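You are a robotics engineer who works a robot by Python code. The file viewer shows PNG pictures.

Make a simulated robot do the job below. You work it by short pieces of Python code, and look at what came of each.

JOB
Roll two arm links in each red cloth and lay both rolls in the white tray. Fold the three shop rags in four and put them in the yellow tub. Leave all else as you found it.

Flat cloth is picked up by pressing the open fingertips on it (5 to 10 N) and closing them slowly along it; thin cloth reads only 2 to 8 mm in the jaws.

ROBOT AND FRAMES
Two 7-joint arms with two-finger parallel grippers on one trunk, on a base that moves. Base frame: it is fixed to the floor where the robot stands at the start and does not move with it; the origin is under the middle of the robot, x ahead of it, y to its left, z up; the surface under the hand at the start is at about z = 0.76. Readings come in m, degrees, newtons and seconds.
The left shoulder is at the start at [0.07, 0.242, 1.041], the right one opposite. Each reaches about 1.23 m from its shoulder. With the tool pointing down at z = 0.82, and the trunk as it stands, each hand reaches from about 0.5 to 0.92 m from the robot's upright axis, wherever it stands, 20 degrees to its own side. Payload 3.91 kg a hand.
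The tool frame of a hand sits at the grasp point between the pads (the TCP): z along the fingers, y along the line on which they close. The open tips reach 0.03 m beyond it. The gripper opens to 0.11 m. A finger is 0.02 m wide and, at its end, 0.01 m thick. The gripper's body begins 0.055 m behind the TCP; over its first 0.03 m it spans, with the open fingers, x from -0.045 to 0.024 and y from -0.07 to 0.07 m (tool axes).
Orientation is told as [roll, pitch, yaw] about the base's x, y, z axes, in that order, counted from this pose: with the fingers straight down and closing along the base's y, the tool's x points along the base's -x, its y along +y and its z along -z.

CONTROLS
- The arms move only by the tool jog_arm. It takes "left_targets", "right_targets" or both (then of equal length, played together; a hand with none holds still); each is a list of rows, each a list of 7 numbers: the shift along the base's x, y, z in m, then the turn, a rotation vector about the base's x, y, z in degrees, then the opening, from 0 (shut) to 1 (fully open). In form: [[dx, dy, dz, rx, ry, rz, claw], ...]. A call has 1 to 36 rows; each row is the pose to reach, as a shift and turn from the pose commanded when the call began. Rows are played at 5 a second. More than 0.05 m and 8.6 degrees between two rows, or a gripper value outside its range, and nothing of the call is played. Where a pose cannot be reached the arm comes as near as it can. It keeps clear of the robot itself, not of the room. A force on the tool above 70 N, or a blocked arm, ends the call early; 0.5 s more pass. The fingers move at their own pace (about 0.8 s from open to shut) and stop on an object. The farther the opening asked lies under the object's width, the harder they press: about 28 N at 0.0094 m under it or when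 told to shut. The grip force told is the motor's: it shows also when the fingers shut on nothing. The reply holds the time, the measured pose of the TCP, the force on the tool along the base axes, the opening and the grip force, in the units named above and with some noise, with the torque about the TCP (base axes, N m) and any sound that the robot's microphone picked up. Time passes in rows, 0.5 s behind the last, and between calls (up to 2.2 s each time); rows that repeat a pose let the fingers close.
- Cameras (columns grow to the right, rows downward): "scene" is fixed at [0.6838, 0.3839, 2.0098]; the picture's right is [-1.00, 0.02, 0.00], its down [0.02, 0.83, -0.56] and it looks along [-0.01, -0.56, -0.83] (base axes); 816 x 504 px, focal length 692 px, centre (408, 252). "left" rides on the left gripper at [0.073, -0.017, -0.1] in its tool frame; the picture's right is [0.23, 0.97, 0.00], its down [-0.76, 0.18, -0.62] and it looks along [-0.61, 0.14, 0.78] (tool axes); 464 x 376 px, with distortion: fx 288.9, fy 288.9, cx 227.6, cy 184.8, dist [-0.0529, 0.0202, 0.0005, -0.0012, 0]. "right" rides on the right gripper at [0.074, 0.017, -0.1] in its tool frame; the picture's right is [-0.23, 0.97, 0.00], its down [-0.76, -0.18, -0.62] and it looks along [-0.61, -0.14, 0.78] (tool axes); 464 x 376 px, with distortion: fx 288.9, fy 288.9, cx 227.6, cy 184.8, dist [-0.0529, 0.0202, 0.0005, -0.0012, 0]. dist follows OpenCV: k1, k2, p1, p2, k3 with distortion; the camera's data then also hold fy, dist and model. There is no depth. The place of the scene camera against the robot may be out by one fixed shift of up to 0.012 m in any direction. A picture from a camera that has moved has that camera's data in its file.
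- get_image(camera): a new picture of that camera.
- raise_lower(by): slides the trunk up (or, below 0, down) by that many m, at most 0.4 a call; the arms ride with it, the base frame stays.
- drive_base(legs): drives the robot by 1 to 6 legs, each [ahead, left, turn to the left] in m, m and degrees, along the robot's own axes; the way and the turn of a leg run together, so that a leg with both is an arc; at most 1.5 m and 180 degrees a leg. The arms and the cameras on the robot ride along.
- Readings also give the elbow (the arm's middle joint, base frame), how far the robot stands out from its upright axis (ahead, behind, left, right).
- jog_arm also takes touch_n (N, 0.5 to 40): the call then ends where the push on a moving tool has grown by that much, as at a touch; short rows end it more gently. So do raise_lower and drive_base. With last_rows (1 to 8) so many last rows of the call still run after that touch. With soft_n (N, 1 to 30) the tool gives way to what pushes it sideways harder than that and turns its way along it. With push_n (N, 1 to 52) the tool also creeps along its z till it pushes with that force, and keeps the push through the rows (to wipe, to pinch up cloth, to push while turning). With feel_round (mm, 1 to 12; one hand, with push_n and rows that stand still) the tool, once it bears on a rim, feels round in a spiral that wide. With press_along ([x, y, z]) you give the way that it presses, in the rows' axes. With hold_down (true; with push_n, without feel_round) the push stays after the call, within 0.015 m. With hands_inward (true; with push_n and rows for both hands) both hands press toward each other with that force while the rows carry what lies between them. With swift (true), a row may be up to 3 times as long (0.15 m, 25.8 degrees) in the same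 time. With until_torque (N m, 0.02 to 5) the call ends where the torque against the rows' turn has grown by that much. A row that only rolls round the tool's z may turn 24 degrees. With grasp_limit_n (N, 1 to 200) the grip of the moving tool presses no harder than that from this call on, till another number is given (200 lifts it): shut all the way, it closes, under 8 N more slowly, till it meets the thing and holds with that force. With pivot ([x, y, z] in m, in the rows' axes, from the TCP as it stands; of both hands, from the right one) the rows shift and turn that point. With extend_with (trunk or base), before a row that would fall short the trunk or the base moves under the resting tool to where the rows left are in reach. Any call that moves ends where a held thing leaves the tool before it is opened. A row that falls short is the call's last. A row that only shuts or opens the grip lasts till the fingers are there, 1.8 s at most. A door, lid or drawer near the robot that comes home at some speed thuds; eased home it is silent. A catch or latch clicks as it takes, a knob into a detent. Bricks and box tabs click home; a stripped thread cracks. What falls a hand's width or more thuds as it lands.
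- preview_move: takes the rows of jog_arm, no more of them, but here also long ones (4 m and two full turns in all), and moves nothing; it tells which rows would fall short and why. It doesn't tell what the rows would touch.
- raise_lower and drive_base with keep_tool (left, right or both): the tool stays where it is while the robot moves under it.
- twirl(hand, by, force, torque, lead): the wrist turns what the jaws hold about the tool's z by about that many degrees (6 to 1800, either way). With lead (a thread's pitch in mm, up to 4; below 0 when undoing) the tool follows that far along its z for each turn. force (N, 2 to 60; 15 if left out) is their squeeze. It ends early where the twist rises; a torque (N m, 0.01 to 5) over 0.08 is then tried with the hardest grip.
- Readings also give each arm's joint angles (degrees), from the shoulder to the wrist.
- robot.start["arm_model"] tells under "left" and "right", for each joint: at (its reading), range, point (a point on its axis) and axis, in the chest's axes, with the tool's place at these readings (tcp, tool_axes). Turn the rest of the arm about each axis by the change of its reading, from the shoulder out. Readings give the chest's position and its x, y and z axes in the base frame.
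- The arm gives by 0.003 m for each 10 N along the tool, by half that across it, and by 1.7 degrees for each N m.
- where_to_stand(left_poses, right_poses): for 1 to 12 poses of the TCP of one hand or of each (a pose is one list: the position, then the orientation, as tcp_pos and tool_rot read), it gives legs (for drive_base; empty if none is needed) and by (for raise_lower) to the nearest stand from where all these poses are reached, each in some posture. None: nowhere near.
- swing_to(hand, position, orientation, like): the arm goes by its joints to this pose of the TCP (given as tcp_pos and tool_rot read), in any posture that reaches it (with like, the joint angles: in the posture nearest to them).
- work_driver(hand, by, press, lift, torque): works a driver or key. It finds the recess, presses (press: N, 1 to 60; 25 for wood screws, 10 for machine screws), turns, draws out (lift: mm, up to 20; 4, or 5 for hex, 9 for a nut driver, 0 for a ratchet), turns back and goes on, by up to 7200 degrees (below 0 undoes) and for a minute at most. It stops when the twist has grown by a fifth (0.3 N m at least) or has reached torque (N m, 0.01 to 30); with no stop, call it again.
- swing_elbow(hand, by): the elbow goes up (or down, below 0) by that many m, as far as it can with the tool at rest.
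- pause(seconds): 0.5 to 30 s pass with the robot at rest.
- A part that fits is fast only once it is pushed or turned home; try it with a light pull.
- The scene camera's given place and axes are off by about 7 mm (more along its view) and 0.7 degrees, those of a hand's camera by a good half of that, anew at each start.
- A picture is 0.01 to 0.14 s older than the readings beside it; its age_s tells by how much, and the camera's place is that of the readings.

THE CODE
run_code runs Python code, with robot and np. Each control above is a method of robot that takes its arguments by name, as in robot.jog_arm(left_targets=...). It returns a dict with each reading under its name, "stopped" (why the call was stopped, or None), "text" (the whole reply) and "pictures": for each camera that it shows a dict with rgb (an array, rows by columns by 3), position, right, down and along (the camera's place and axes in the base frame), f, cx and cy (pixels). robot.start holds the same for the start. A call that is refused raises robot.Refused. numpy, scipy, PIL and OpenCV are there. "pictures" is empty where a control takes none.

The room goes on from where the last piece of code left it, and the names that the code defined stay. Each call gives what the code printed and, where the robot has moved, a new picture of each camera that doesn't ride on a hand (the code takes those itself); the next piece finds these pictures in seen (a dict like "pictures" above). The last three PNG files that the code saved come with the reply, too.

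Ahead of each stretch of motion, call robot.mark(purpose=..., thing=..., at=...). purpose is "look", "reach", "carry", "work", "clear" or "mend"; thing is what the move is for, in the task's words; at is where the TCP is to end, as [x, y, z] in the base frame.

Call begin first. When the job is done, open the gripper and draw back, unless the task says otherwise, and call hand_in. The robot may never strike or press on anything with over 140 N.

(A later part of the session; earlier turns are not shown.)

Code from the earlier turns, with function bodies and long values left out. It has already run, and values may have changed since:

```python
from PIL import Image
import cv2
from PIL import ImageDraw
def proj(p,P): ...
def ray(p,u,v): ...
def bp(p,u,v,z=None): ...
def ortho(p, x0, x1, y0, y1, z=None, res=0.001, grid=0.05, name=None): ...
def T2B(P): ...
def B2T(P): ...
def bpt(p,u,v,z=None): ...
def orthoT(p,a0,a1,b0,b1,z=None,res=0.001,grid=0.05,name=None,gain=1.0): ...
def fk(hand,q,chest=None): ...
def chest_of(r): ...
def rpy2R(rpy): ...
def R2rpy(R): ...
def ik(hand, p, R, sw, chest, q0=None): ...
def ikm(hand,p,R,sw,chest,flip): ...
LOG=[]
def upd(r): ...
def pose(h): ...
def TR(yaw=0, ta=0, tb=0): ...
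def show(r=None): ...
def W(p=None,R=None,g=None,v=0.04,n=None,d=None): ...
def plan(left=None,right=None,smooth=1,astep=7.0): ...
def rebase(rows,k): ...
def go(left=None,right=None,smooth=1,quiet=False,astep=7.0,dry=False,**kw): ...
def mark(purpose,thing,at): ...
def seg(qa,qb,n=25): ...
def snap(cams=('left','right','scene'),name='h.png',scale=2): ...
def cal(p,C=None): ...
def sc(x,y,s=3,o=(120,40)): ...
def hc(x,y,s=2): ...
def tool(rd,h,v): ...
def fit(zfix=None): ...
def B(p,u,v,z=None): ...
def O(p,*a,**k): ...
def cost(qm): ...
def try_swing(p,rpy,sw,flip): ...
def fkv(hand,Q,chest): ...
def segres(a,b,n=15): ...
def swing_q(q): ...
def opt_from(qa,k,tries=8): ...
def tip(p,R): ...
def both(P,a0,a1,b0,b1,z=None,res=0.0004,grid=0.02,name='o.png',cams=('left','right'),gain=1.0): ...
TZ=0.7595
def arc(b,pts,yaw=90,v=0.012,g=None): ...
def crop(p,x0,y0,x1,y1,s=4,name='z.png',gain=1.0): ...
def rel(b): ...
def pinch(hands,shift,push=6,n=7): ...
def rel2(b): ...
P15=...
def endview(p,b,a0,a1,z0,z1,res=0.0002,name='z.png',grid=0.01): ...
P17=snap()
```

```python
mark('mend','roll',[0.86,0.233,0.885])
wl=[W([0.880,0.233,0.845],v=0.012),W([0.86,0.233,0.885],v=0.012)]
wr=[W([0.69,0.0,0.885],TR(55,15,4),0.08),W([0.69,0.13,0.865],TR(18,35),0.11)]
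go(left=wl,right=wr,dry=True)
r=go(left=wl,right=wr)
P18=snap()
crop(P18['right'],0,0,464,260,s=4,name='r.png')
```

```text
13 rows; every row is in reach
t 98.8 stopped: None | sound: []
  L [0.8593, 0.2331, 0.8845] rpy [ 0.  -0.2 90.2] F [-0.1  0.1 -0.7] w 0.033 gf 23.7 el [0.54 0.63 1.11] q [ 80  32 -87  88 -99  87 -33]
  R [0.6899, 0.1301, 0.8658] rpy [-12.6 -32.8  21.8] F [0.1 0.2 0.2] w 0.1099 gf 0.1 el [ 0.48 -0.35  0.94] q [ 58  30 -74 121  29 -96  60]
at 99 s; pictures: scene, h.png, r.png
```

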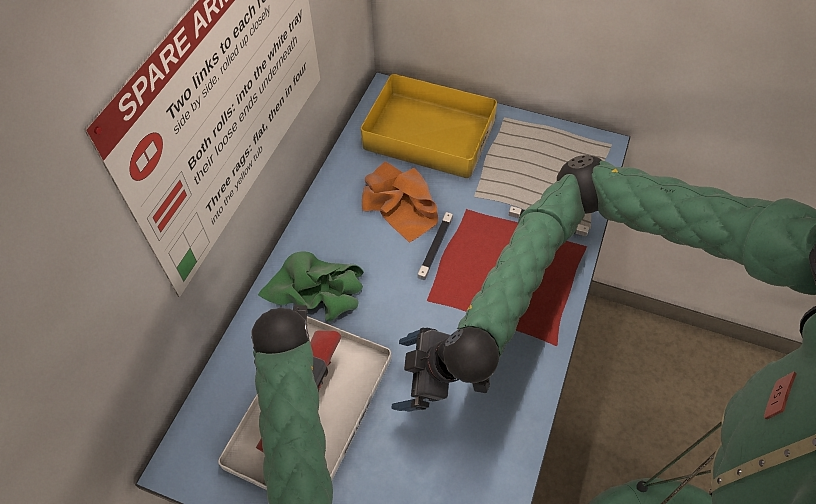

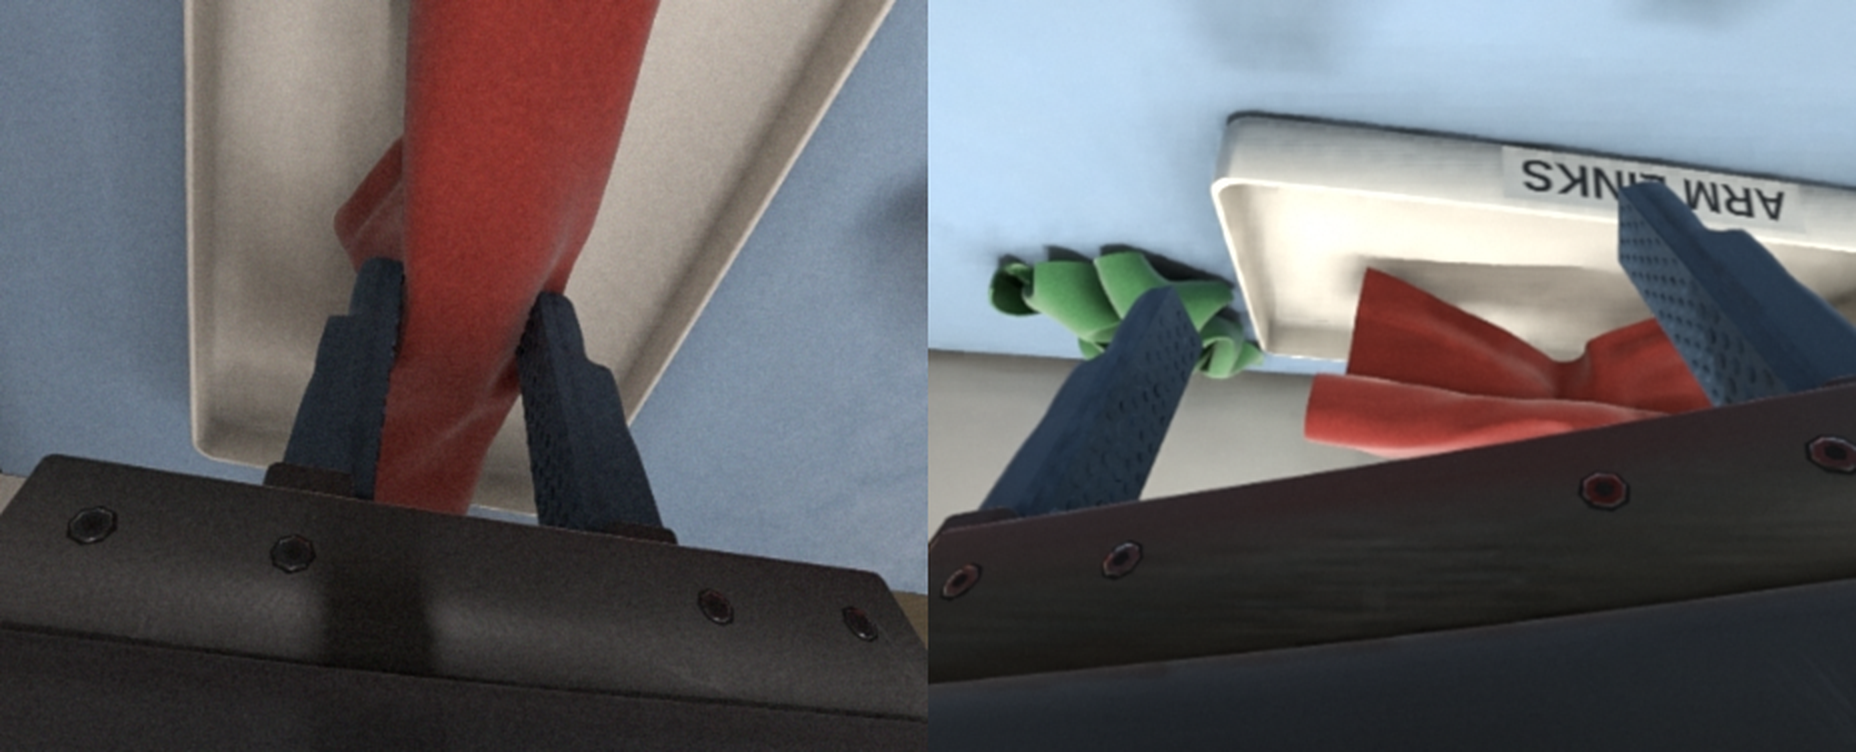

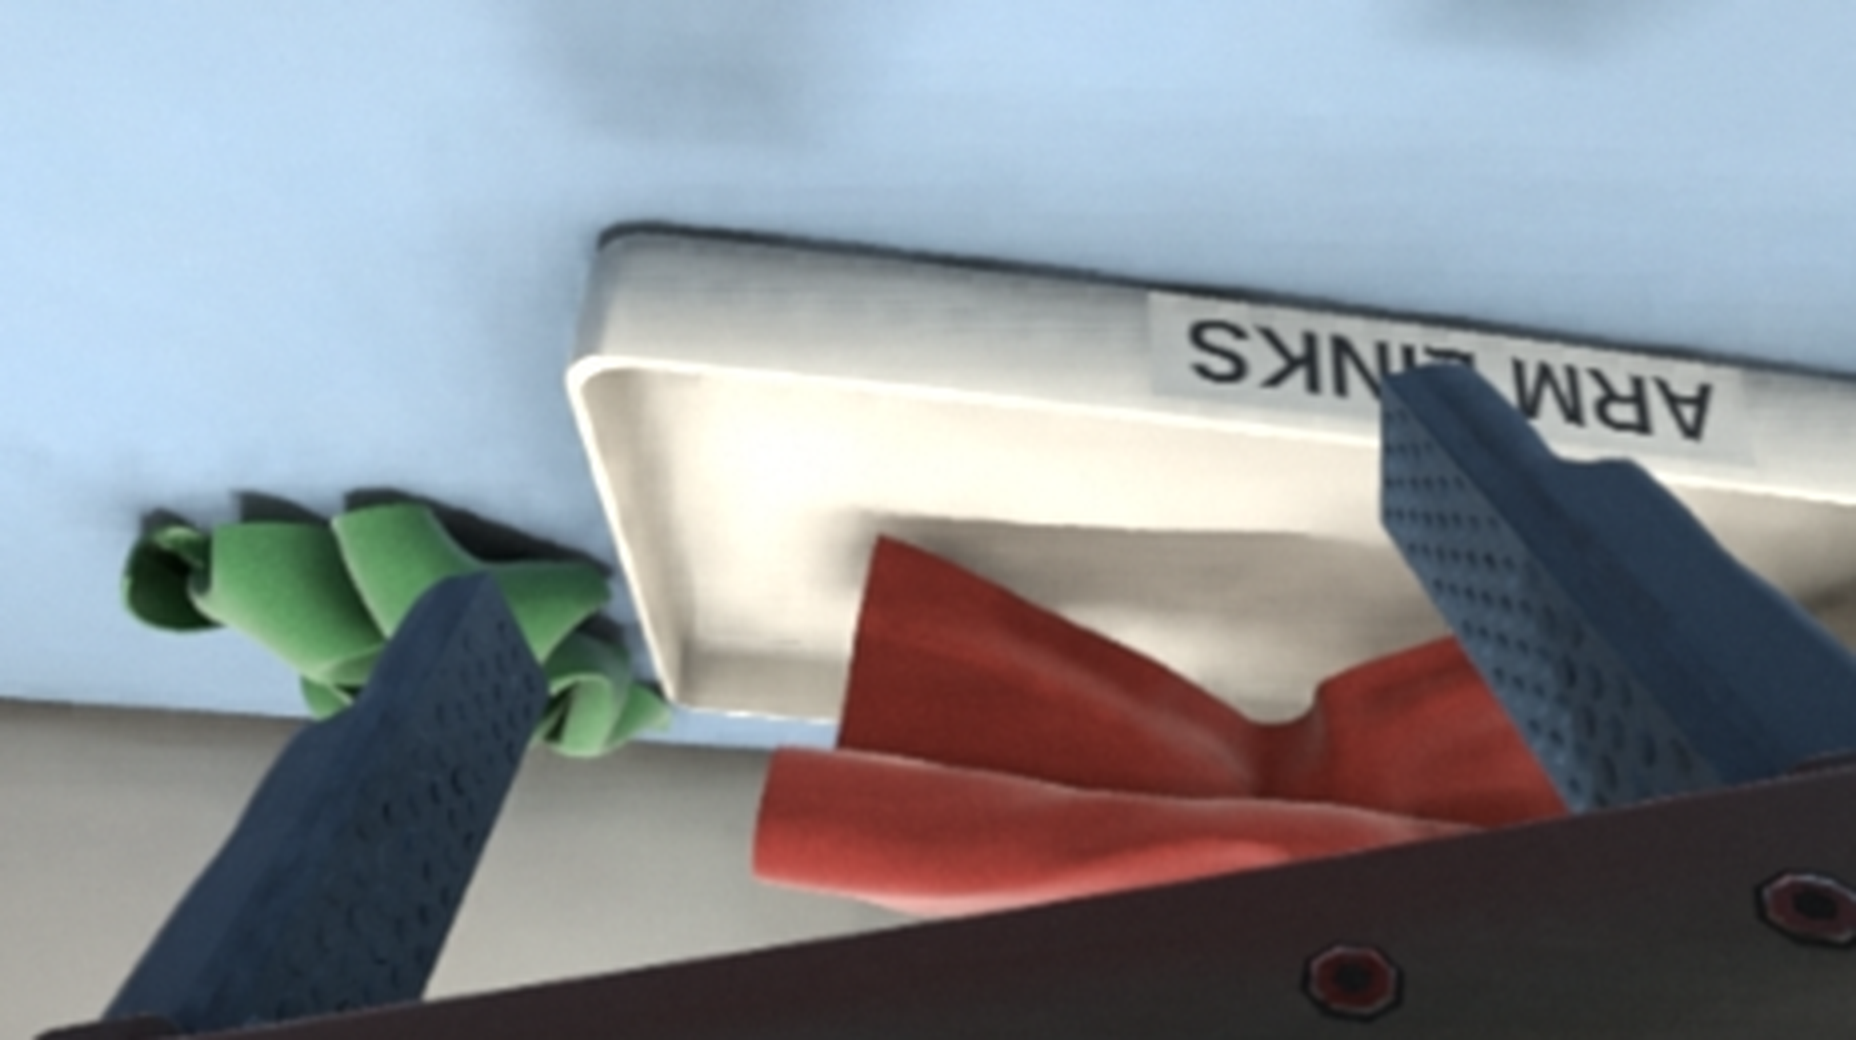

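```python
def frontview(p,a,b0,b1,z0,z1,res=0.0003,name='z.png',grid=0.01):
    p=cal(p); Bs=np.arange(b1,b0,-res); Zs=np.arange(z1,z0,-res); Z,B_=np.meshgrid(Zs,Bs,indexing='ij')
    uv=proj(p,T2B(np.stack([np.full_like(B_,a),B_,Z+TZ],-1))).astype(np.float32)
    I=Image.fromarray(cv2.remap(p['rgb'],uv[...,0],uv[...,1],cv2.INTER_CUBIC)); D=ImageDraw.Draw(I,'RGBA')
    for z in np.arange(np.ceil(z0/grid)*grid,z1,grid):
        r=(z1-z)/res; D.line([(0,r),(len(Bs),r)],fill=(255,255,255,60)); D.text((2,r-11),'%.2f'%z,fill=(0,0,255,255))
    for b in np.arange(np.ceil(b0/grid/2)*grid*2,b1,grid*2):
        c=(b1-b)/res; D.line([(c,0),(c,len(Zs))],fill=(255,255,255,60)); D.text((c+2,2),'%.2f'%b,fill=(255,255,0,255))
    I.save(name)
frontview(P18['right'],0.875,0.05,0.40,-0.02,0.14)
frontview(P18['right'],0.84,0.05,0.40,-0.02,0.14,name='z2.png')
both(P18,0.76,0.96,0.04,0.42,z=TZ+0.09,cams=('left','scene'),res=0.0005)
print(B2T(cal(P18['right'])['position']))
```

```text
[0.577 0.123 0.906]
at 99 s; pictures: z.png, z2.png, o.png
```

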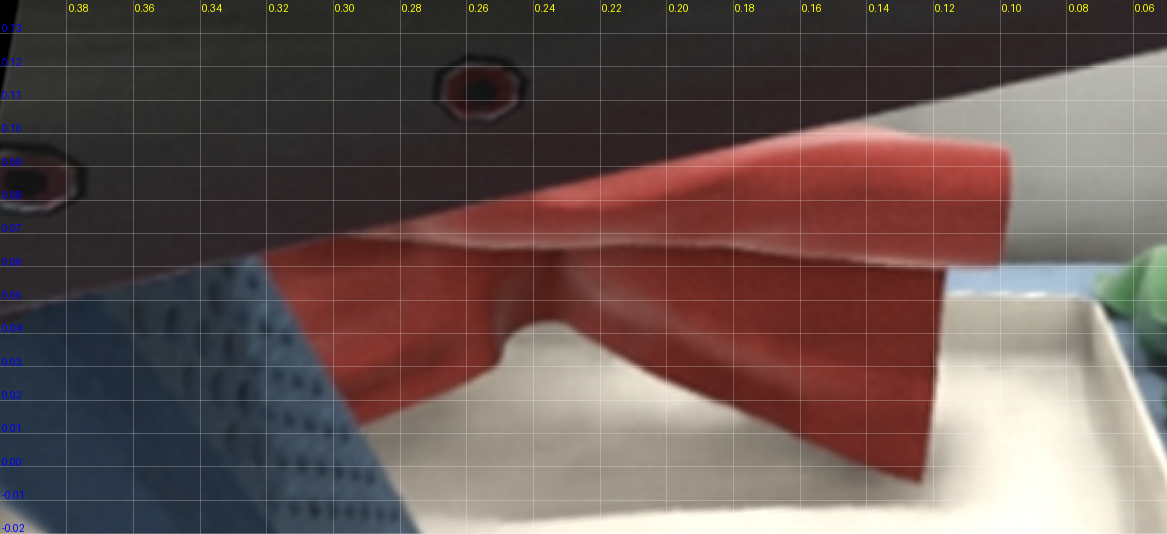

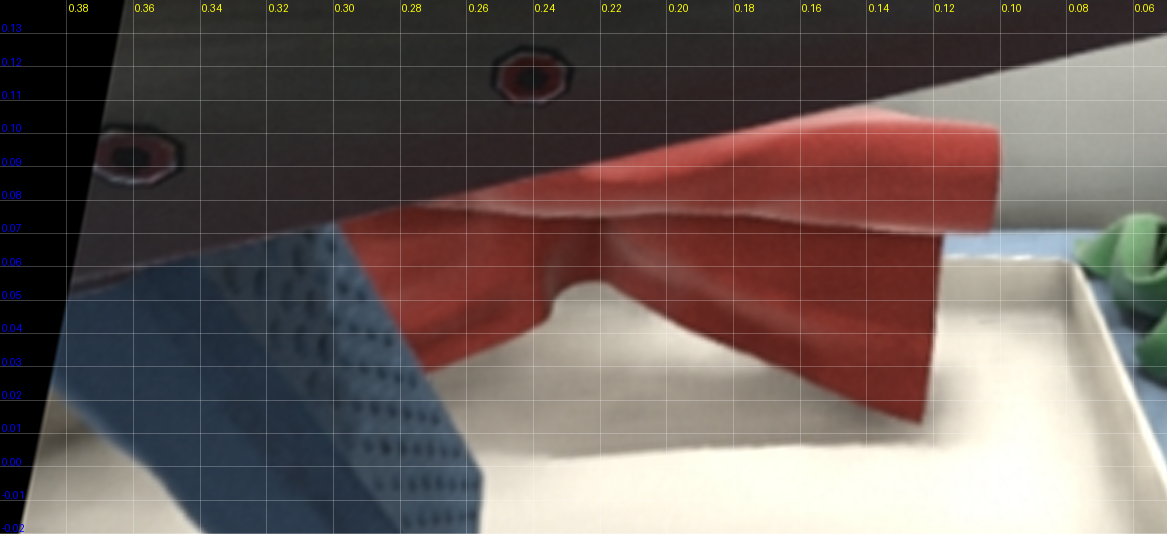

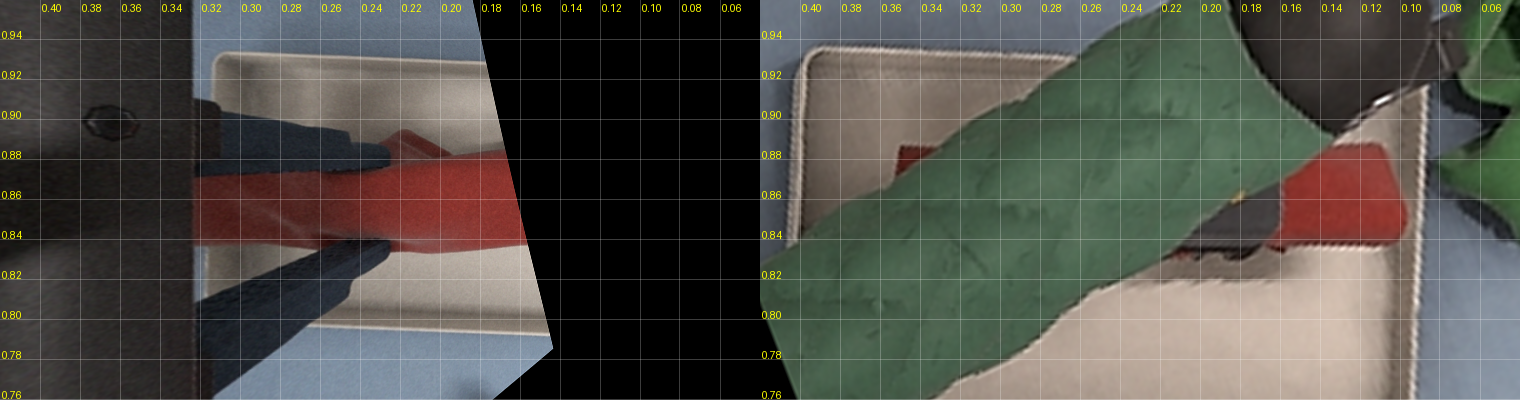

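```python
mark('mend','roll',[0.846,0.233,0.844])
r=go(left=[W([0.905,0.233,0.883],v=0.02),W([0.905,0.233,0.873],v=0.008),W([0.878,0.233,0.866],v=0.01),W([0.857,0.233,0.854],v=0.01),W([0.846,0.233,0.844],v=0.008)])
P19=snap()
crop(P19['right'],0,0,464,260,s=4,name='r.png')
crop(P19['scene'],200,280,440,504)
```

```text
t 101.9 stopped: None | sound: []
  L [0.8462, 0.2334, 0.8442] rpy [ 0.  -0.2 90.2] F [ 0.   0.  -0.6] w 0.033 gf 23.9 el [0.54 0.63 1.09] q [  78   32  -88   89 -101   85  -32]
  R [0.6896, 0.1303, 0.8657] rpy [-12.6 -32.8  21.8] F [0.1 0.  0.2] w 0.1099 gf 0.1 el [ 0.48 -0.35  0.94] q [ 58  30 -74 121  29 -96  60]
at 102 s; pictures: scene, h.png, r.png, z.png
```

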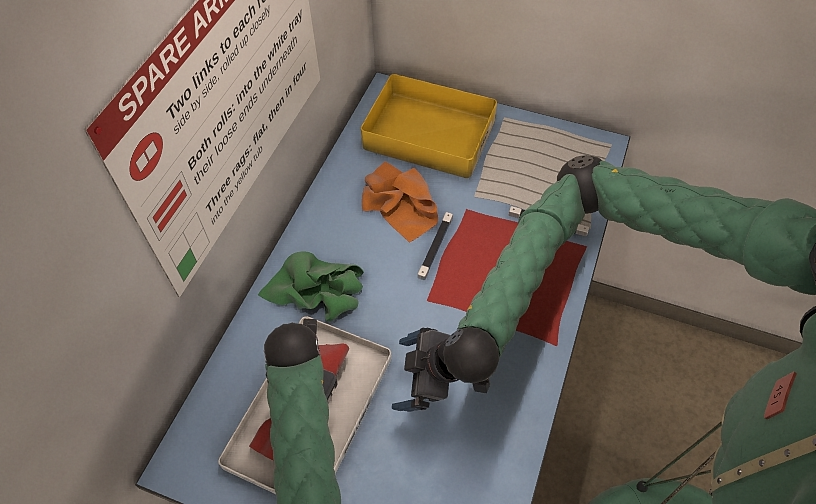

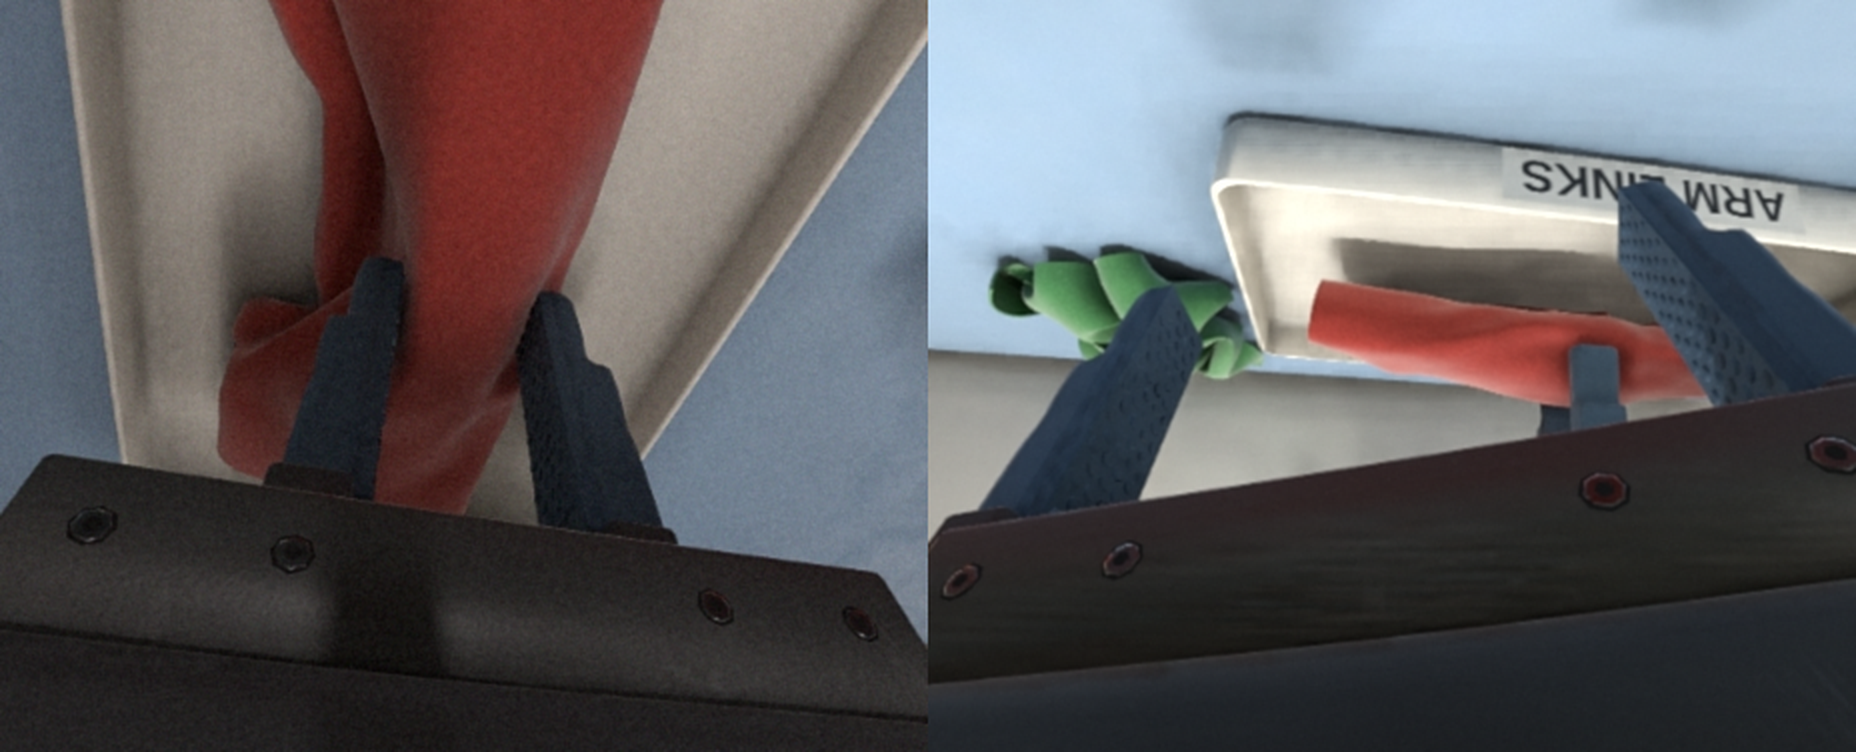

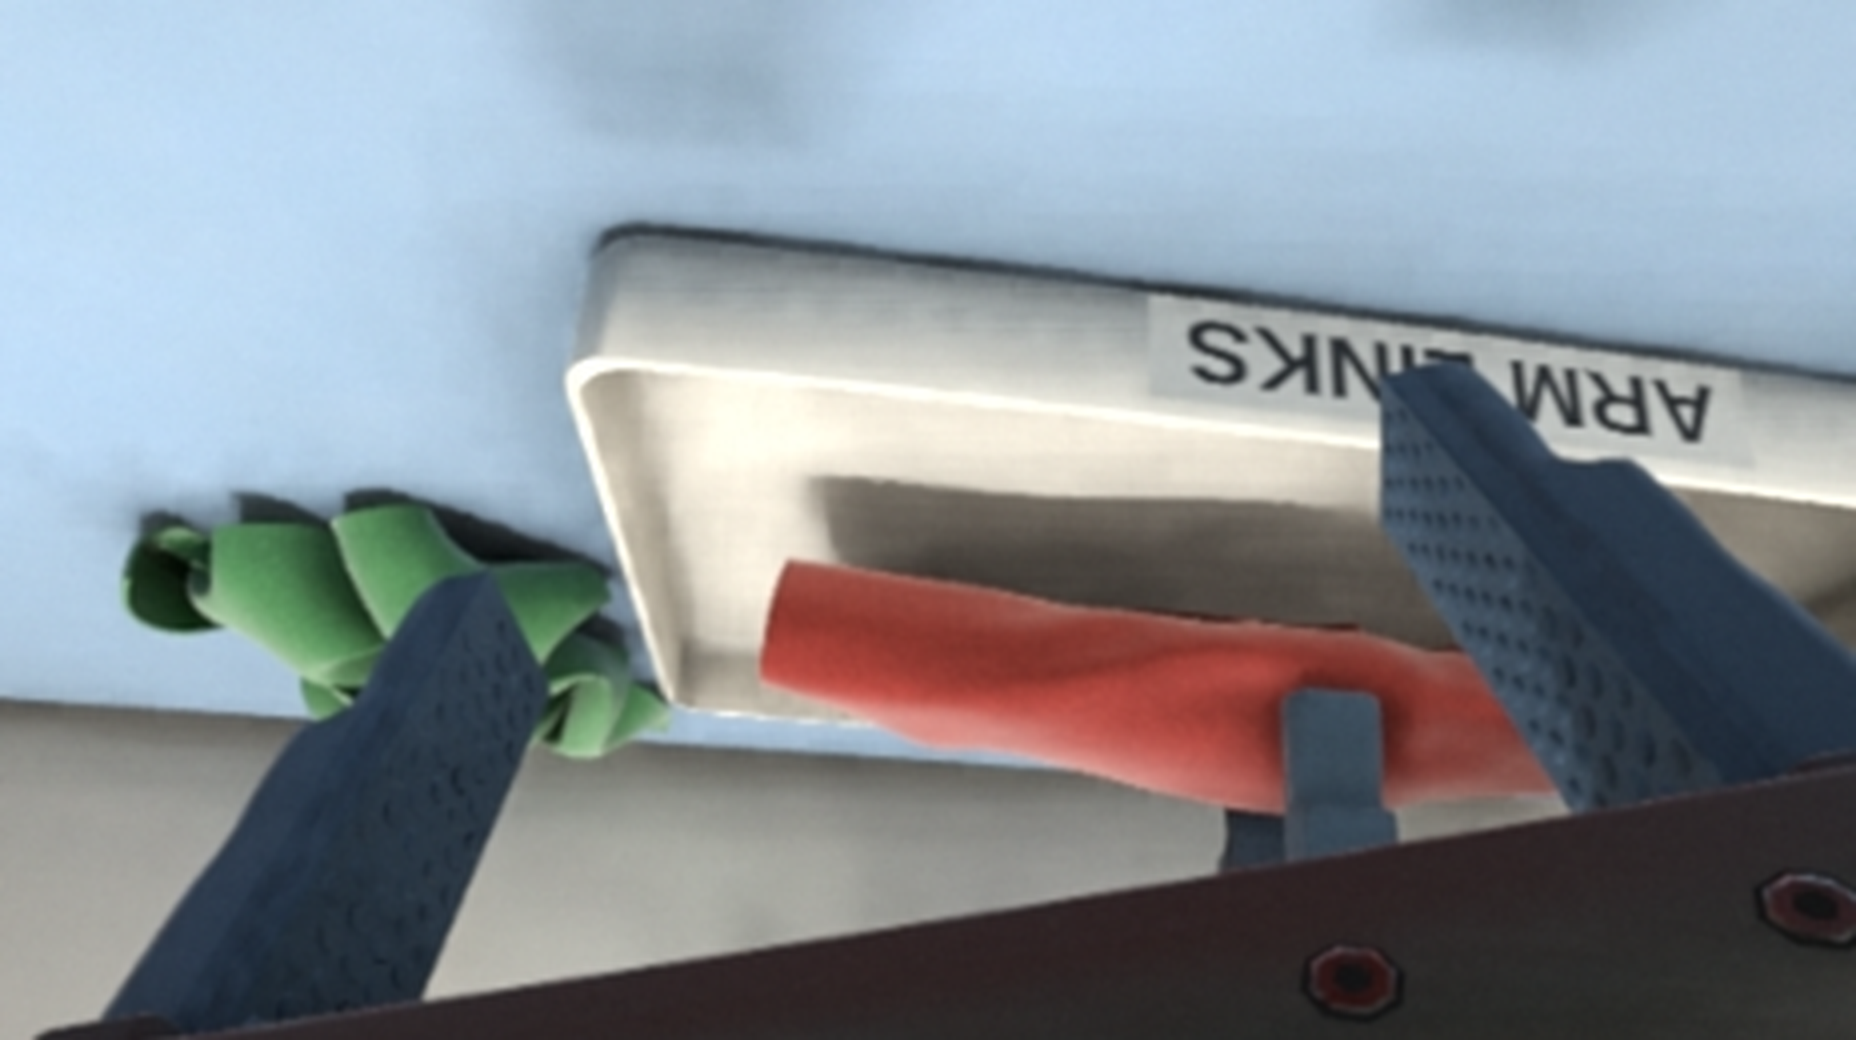

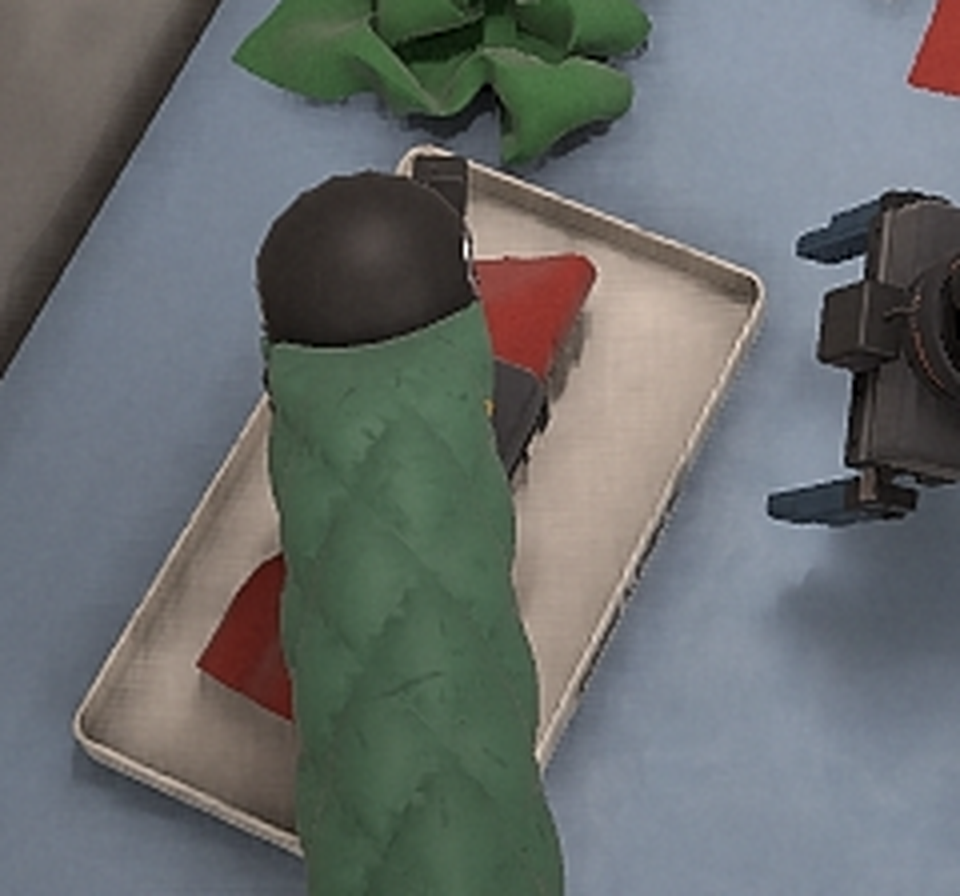

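```python
both(P19,0.78,0.98,0.04,0.42,z=TZ+0.006,cams=('left','scene'),res=0.0005,gain=1.3)
crop(P19['left'],60,0,360,270,s=5,name='l.png',gain=1.8)
frontview(P19['right'],0.825,0.05,0.40,-0.02,0.12)
```

```text
at 102 s; pictures: o.png, l.png, z.png
```

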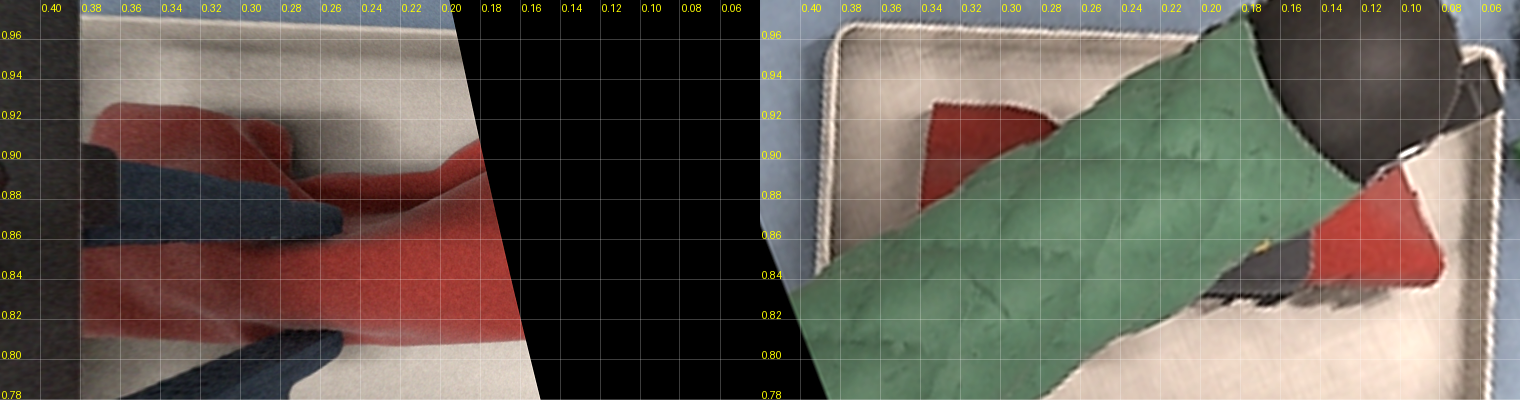

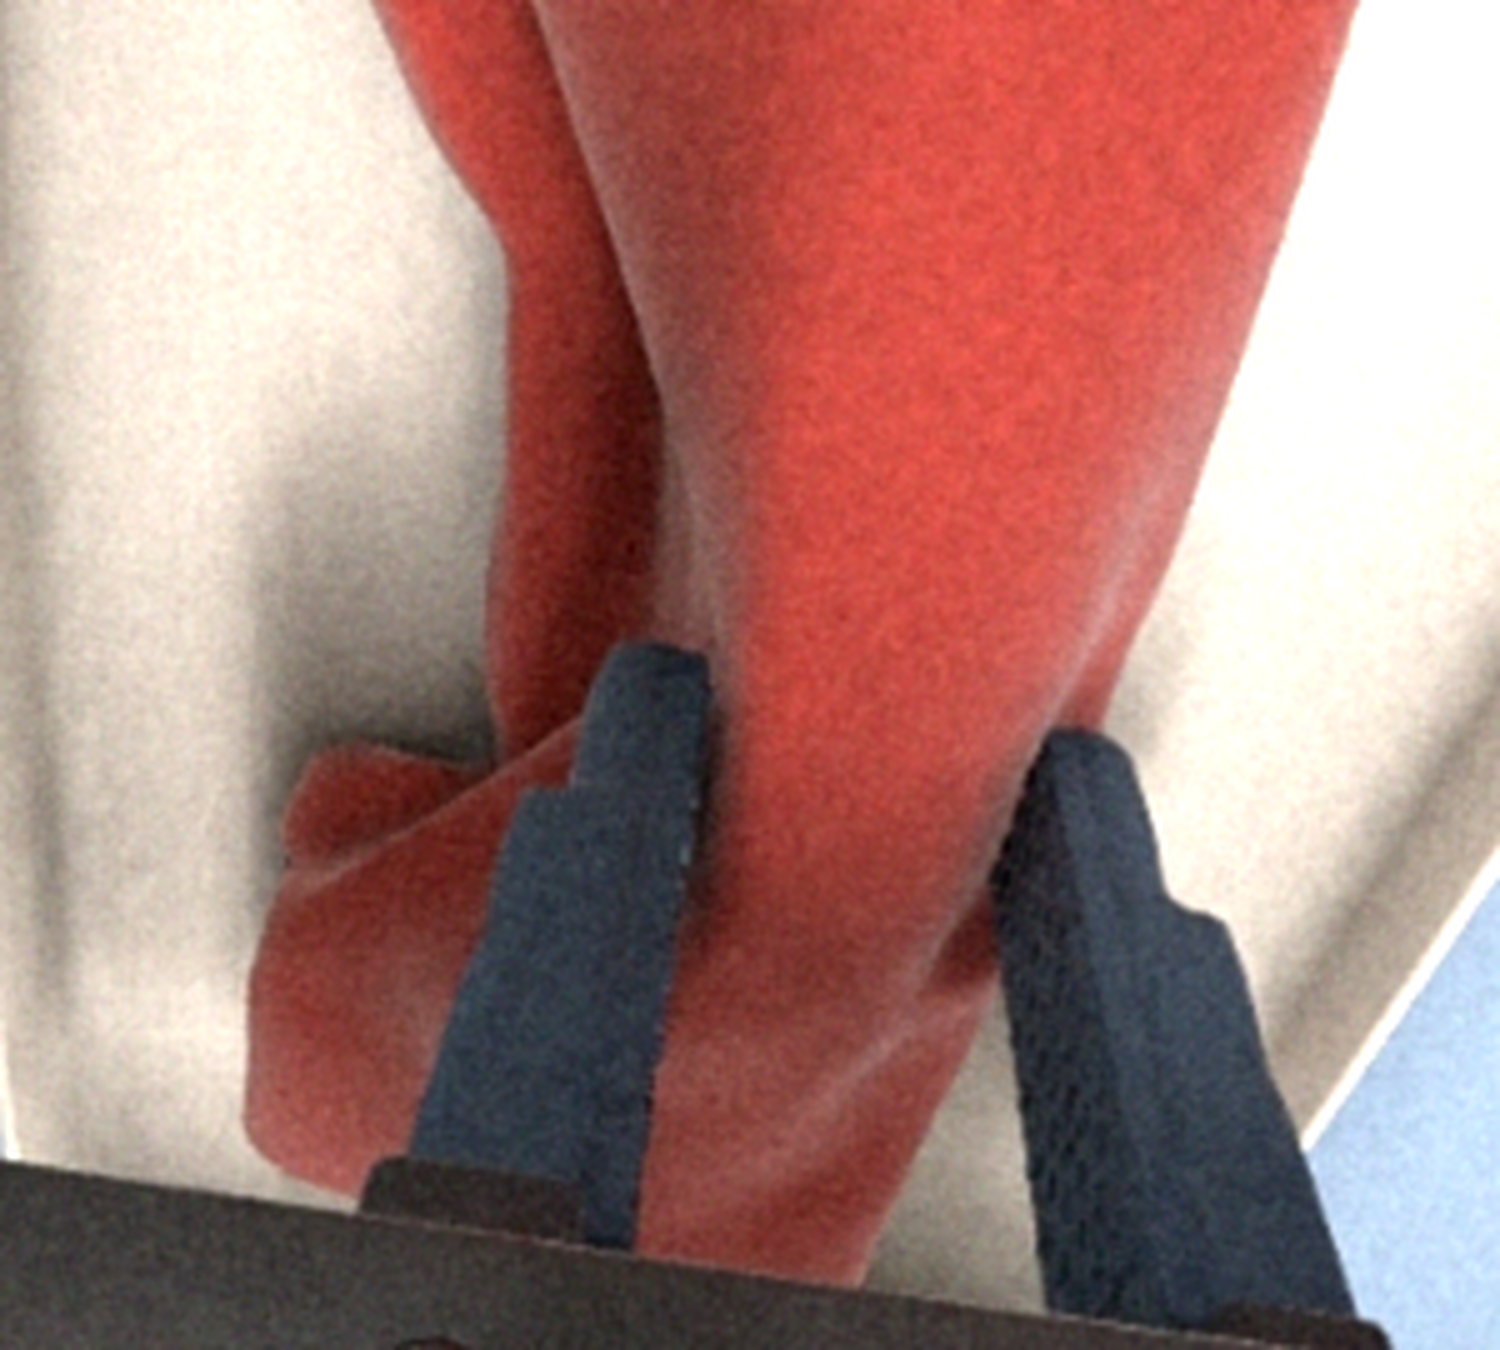

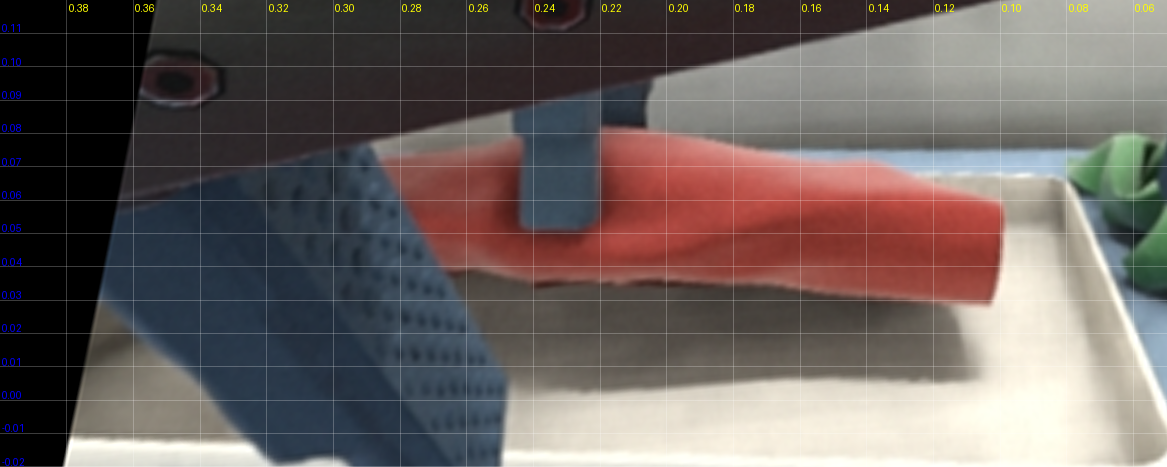

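```python
mark('mend','roll',[0.855,0.233,0.878])
r=go(left=[W([0.855,0.233,0.878],v=0.01)])
P20=snap()
frontview(P20['right'],0.87,0.05,0.40,-0.02,0.14)
crop(P20['scene'],200,280,440,504,name='s.png')
```

```text
t 103.5 stopped: None | sound: []
  L [0.8549, 0.233, 0.8775] rpy [ 0.  -0.2 90.2] F [-0.4 -0.1 -0.7] w 0.033 gf 22.8 el [0.54 0.63 1.11] q [ 80  32 -87  89 -99  87 -33]
  R [0.6898, 0.1303, 0.8656] rpy [-12.6 -32.8  21.8] F [0.1 0.1 0.1] w 0.1099 gf 0.1 el [ 0.48 -0.35  0.94] q [ 58  30 -74 121  29 -96  60]
at 103 s; pictures: scene, h.png, z.png, s.png
```

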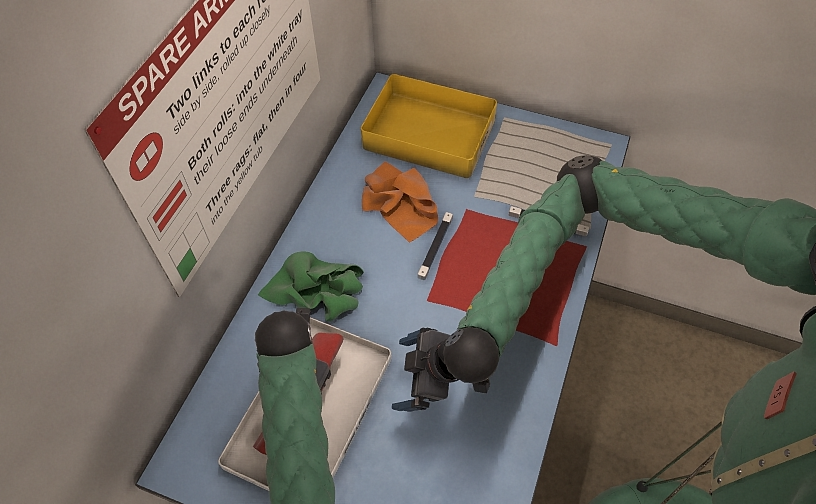

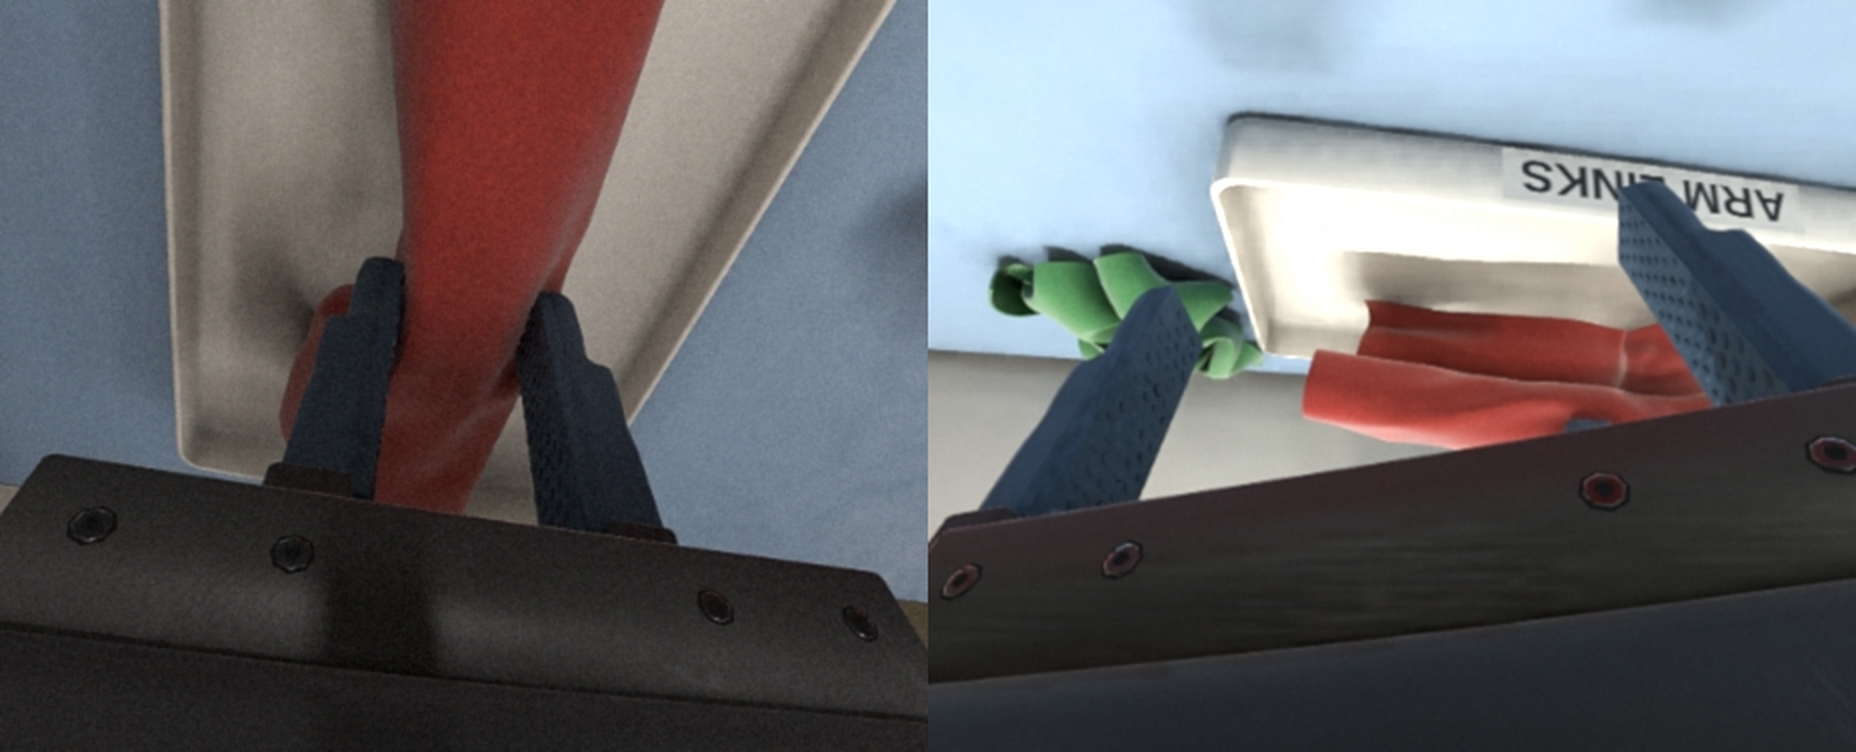

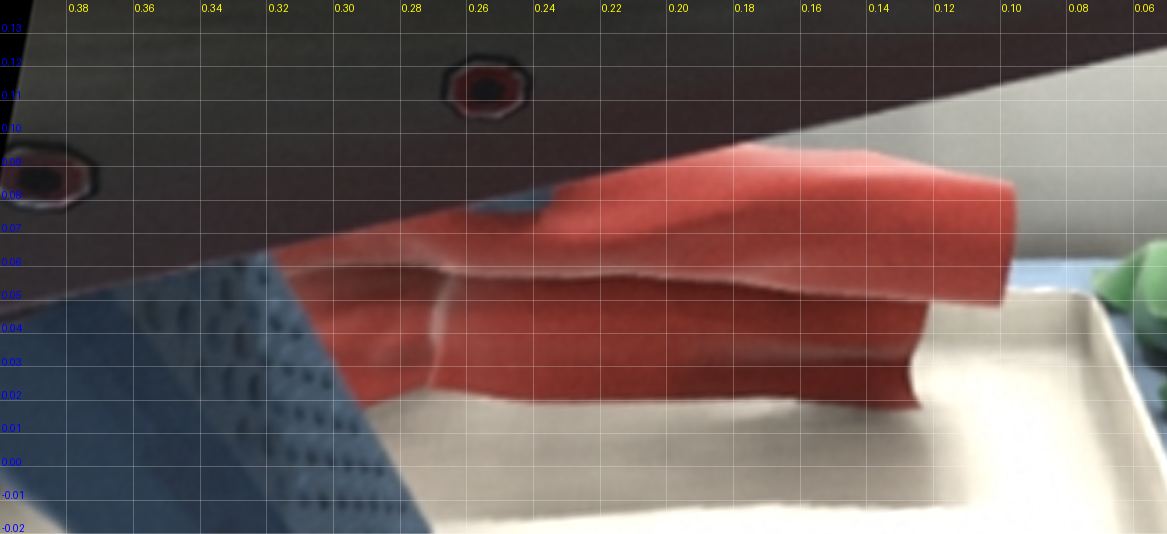

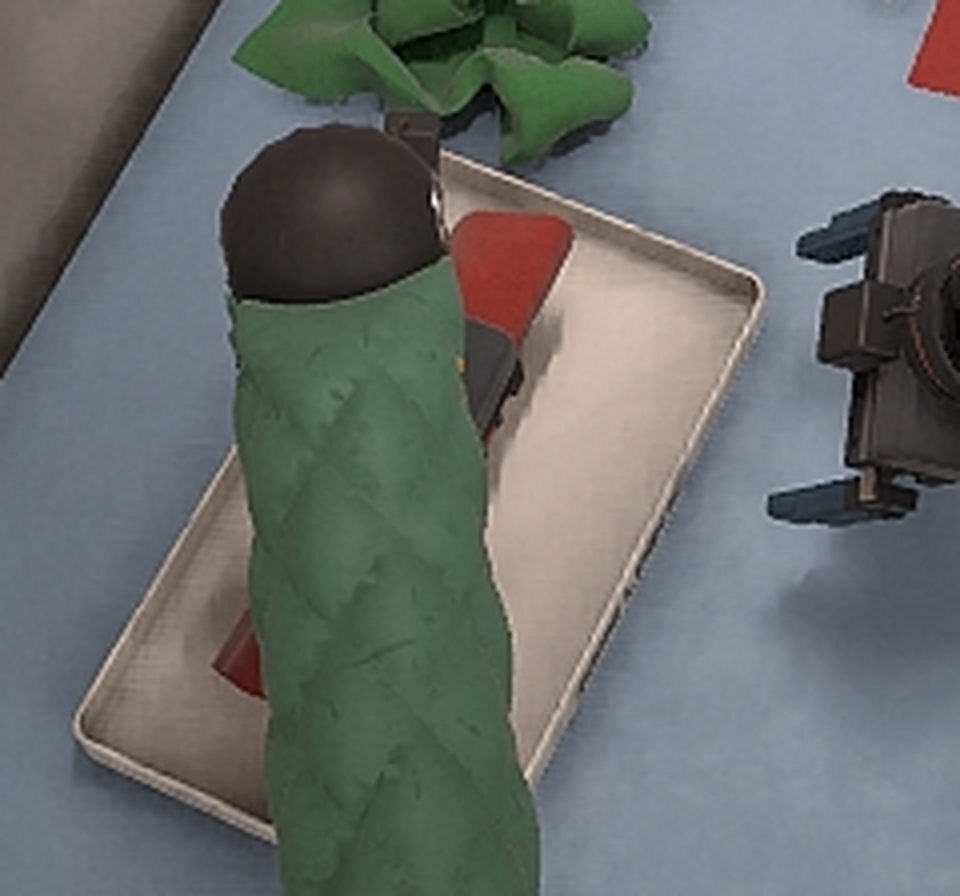

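```python
mark('mend','roll',[0.876,0.233,0.85])
r=go(left=[W([0.869,0.233,0.866],v=0.01),W([0.876,0.233,0.850],v=0.007)])
P21=snap()
O(P21['right'],0.76,0.98,0.04,0.40,z=TZ+0.005,res=0.0004,grid=0.02,name='o.png')
crop(P21['scene'],200,280,440,504,name='s.png')
```

```text
t 105.0 stopped: None | sound: []
  L [0.8755, 0.2324, 0.85] rpy [ 0.  -0.2 90.2] F [-0.1  0.4 -0.6] w 0.033 gf 23.6 el [0.55 0.62 1.09] q [  78   30  -88   84 -100   85  -35]
  R [0.6896, 0.1301, 0.8653] rpy [-12.6 -32.8  21.8] F [-0.   0.1  0. ] w 0.1099 gf 0.0 el [ 0.48 -0.35  0.94] q [ 58  30 -74 121  29 -96  60]
at 105 s; pictures: scene, h.png, o.png, s.png
```

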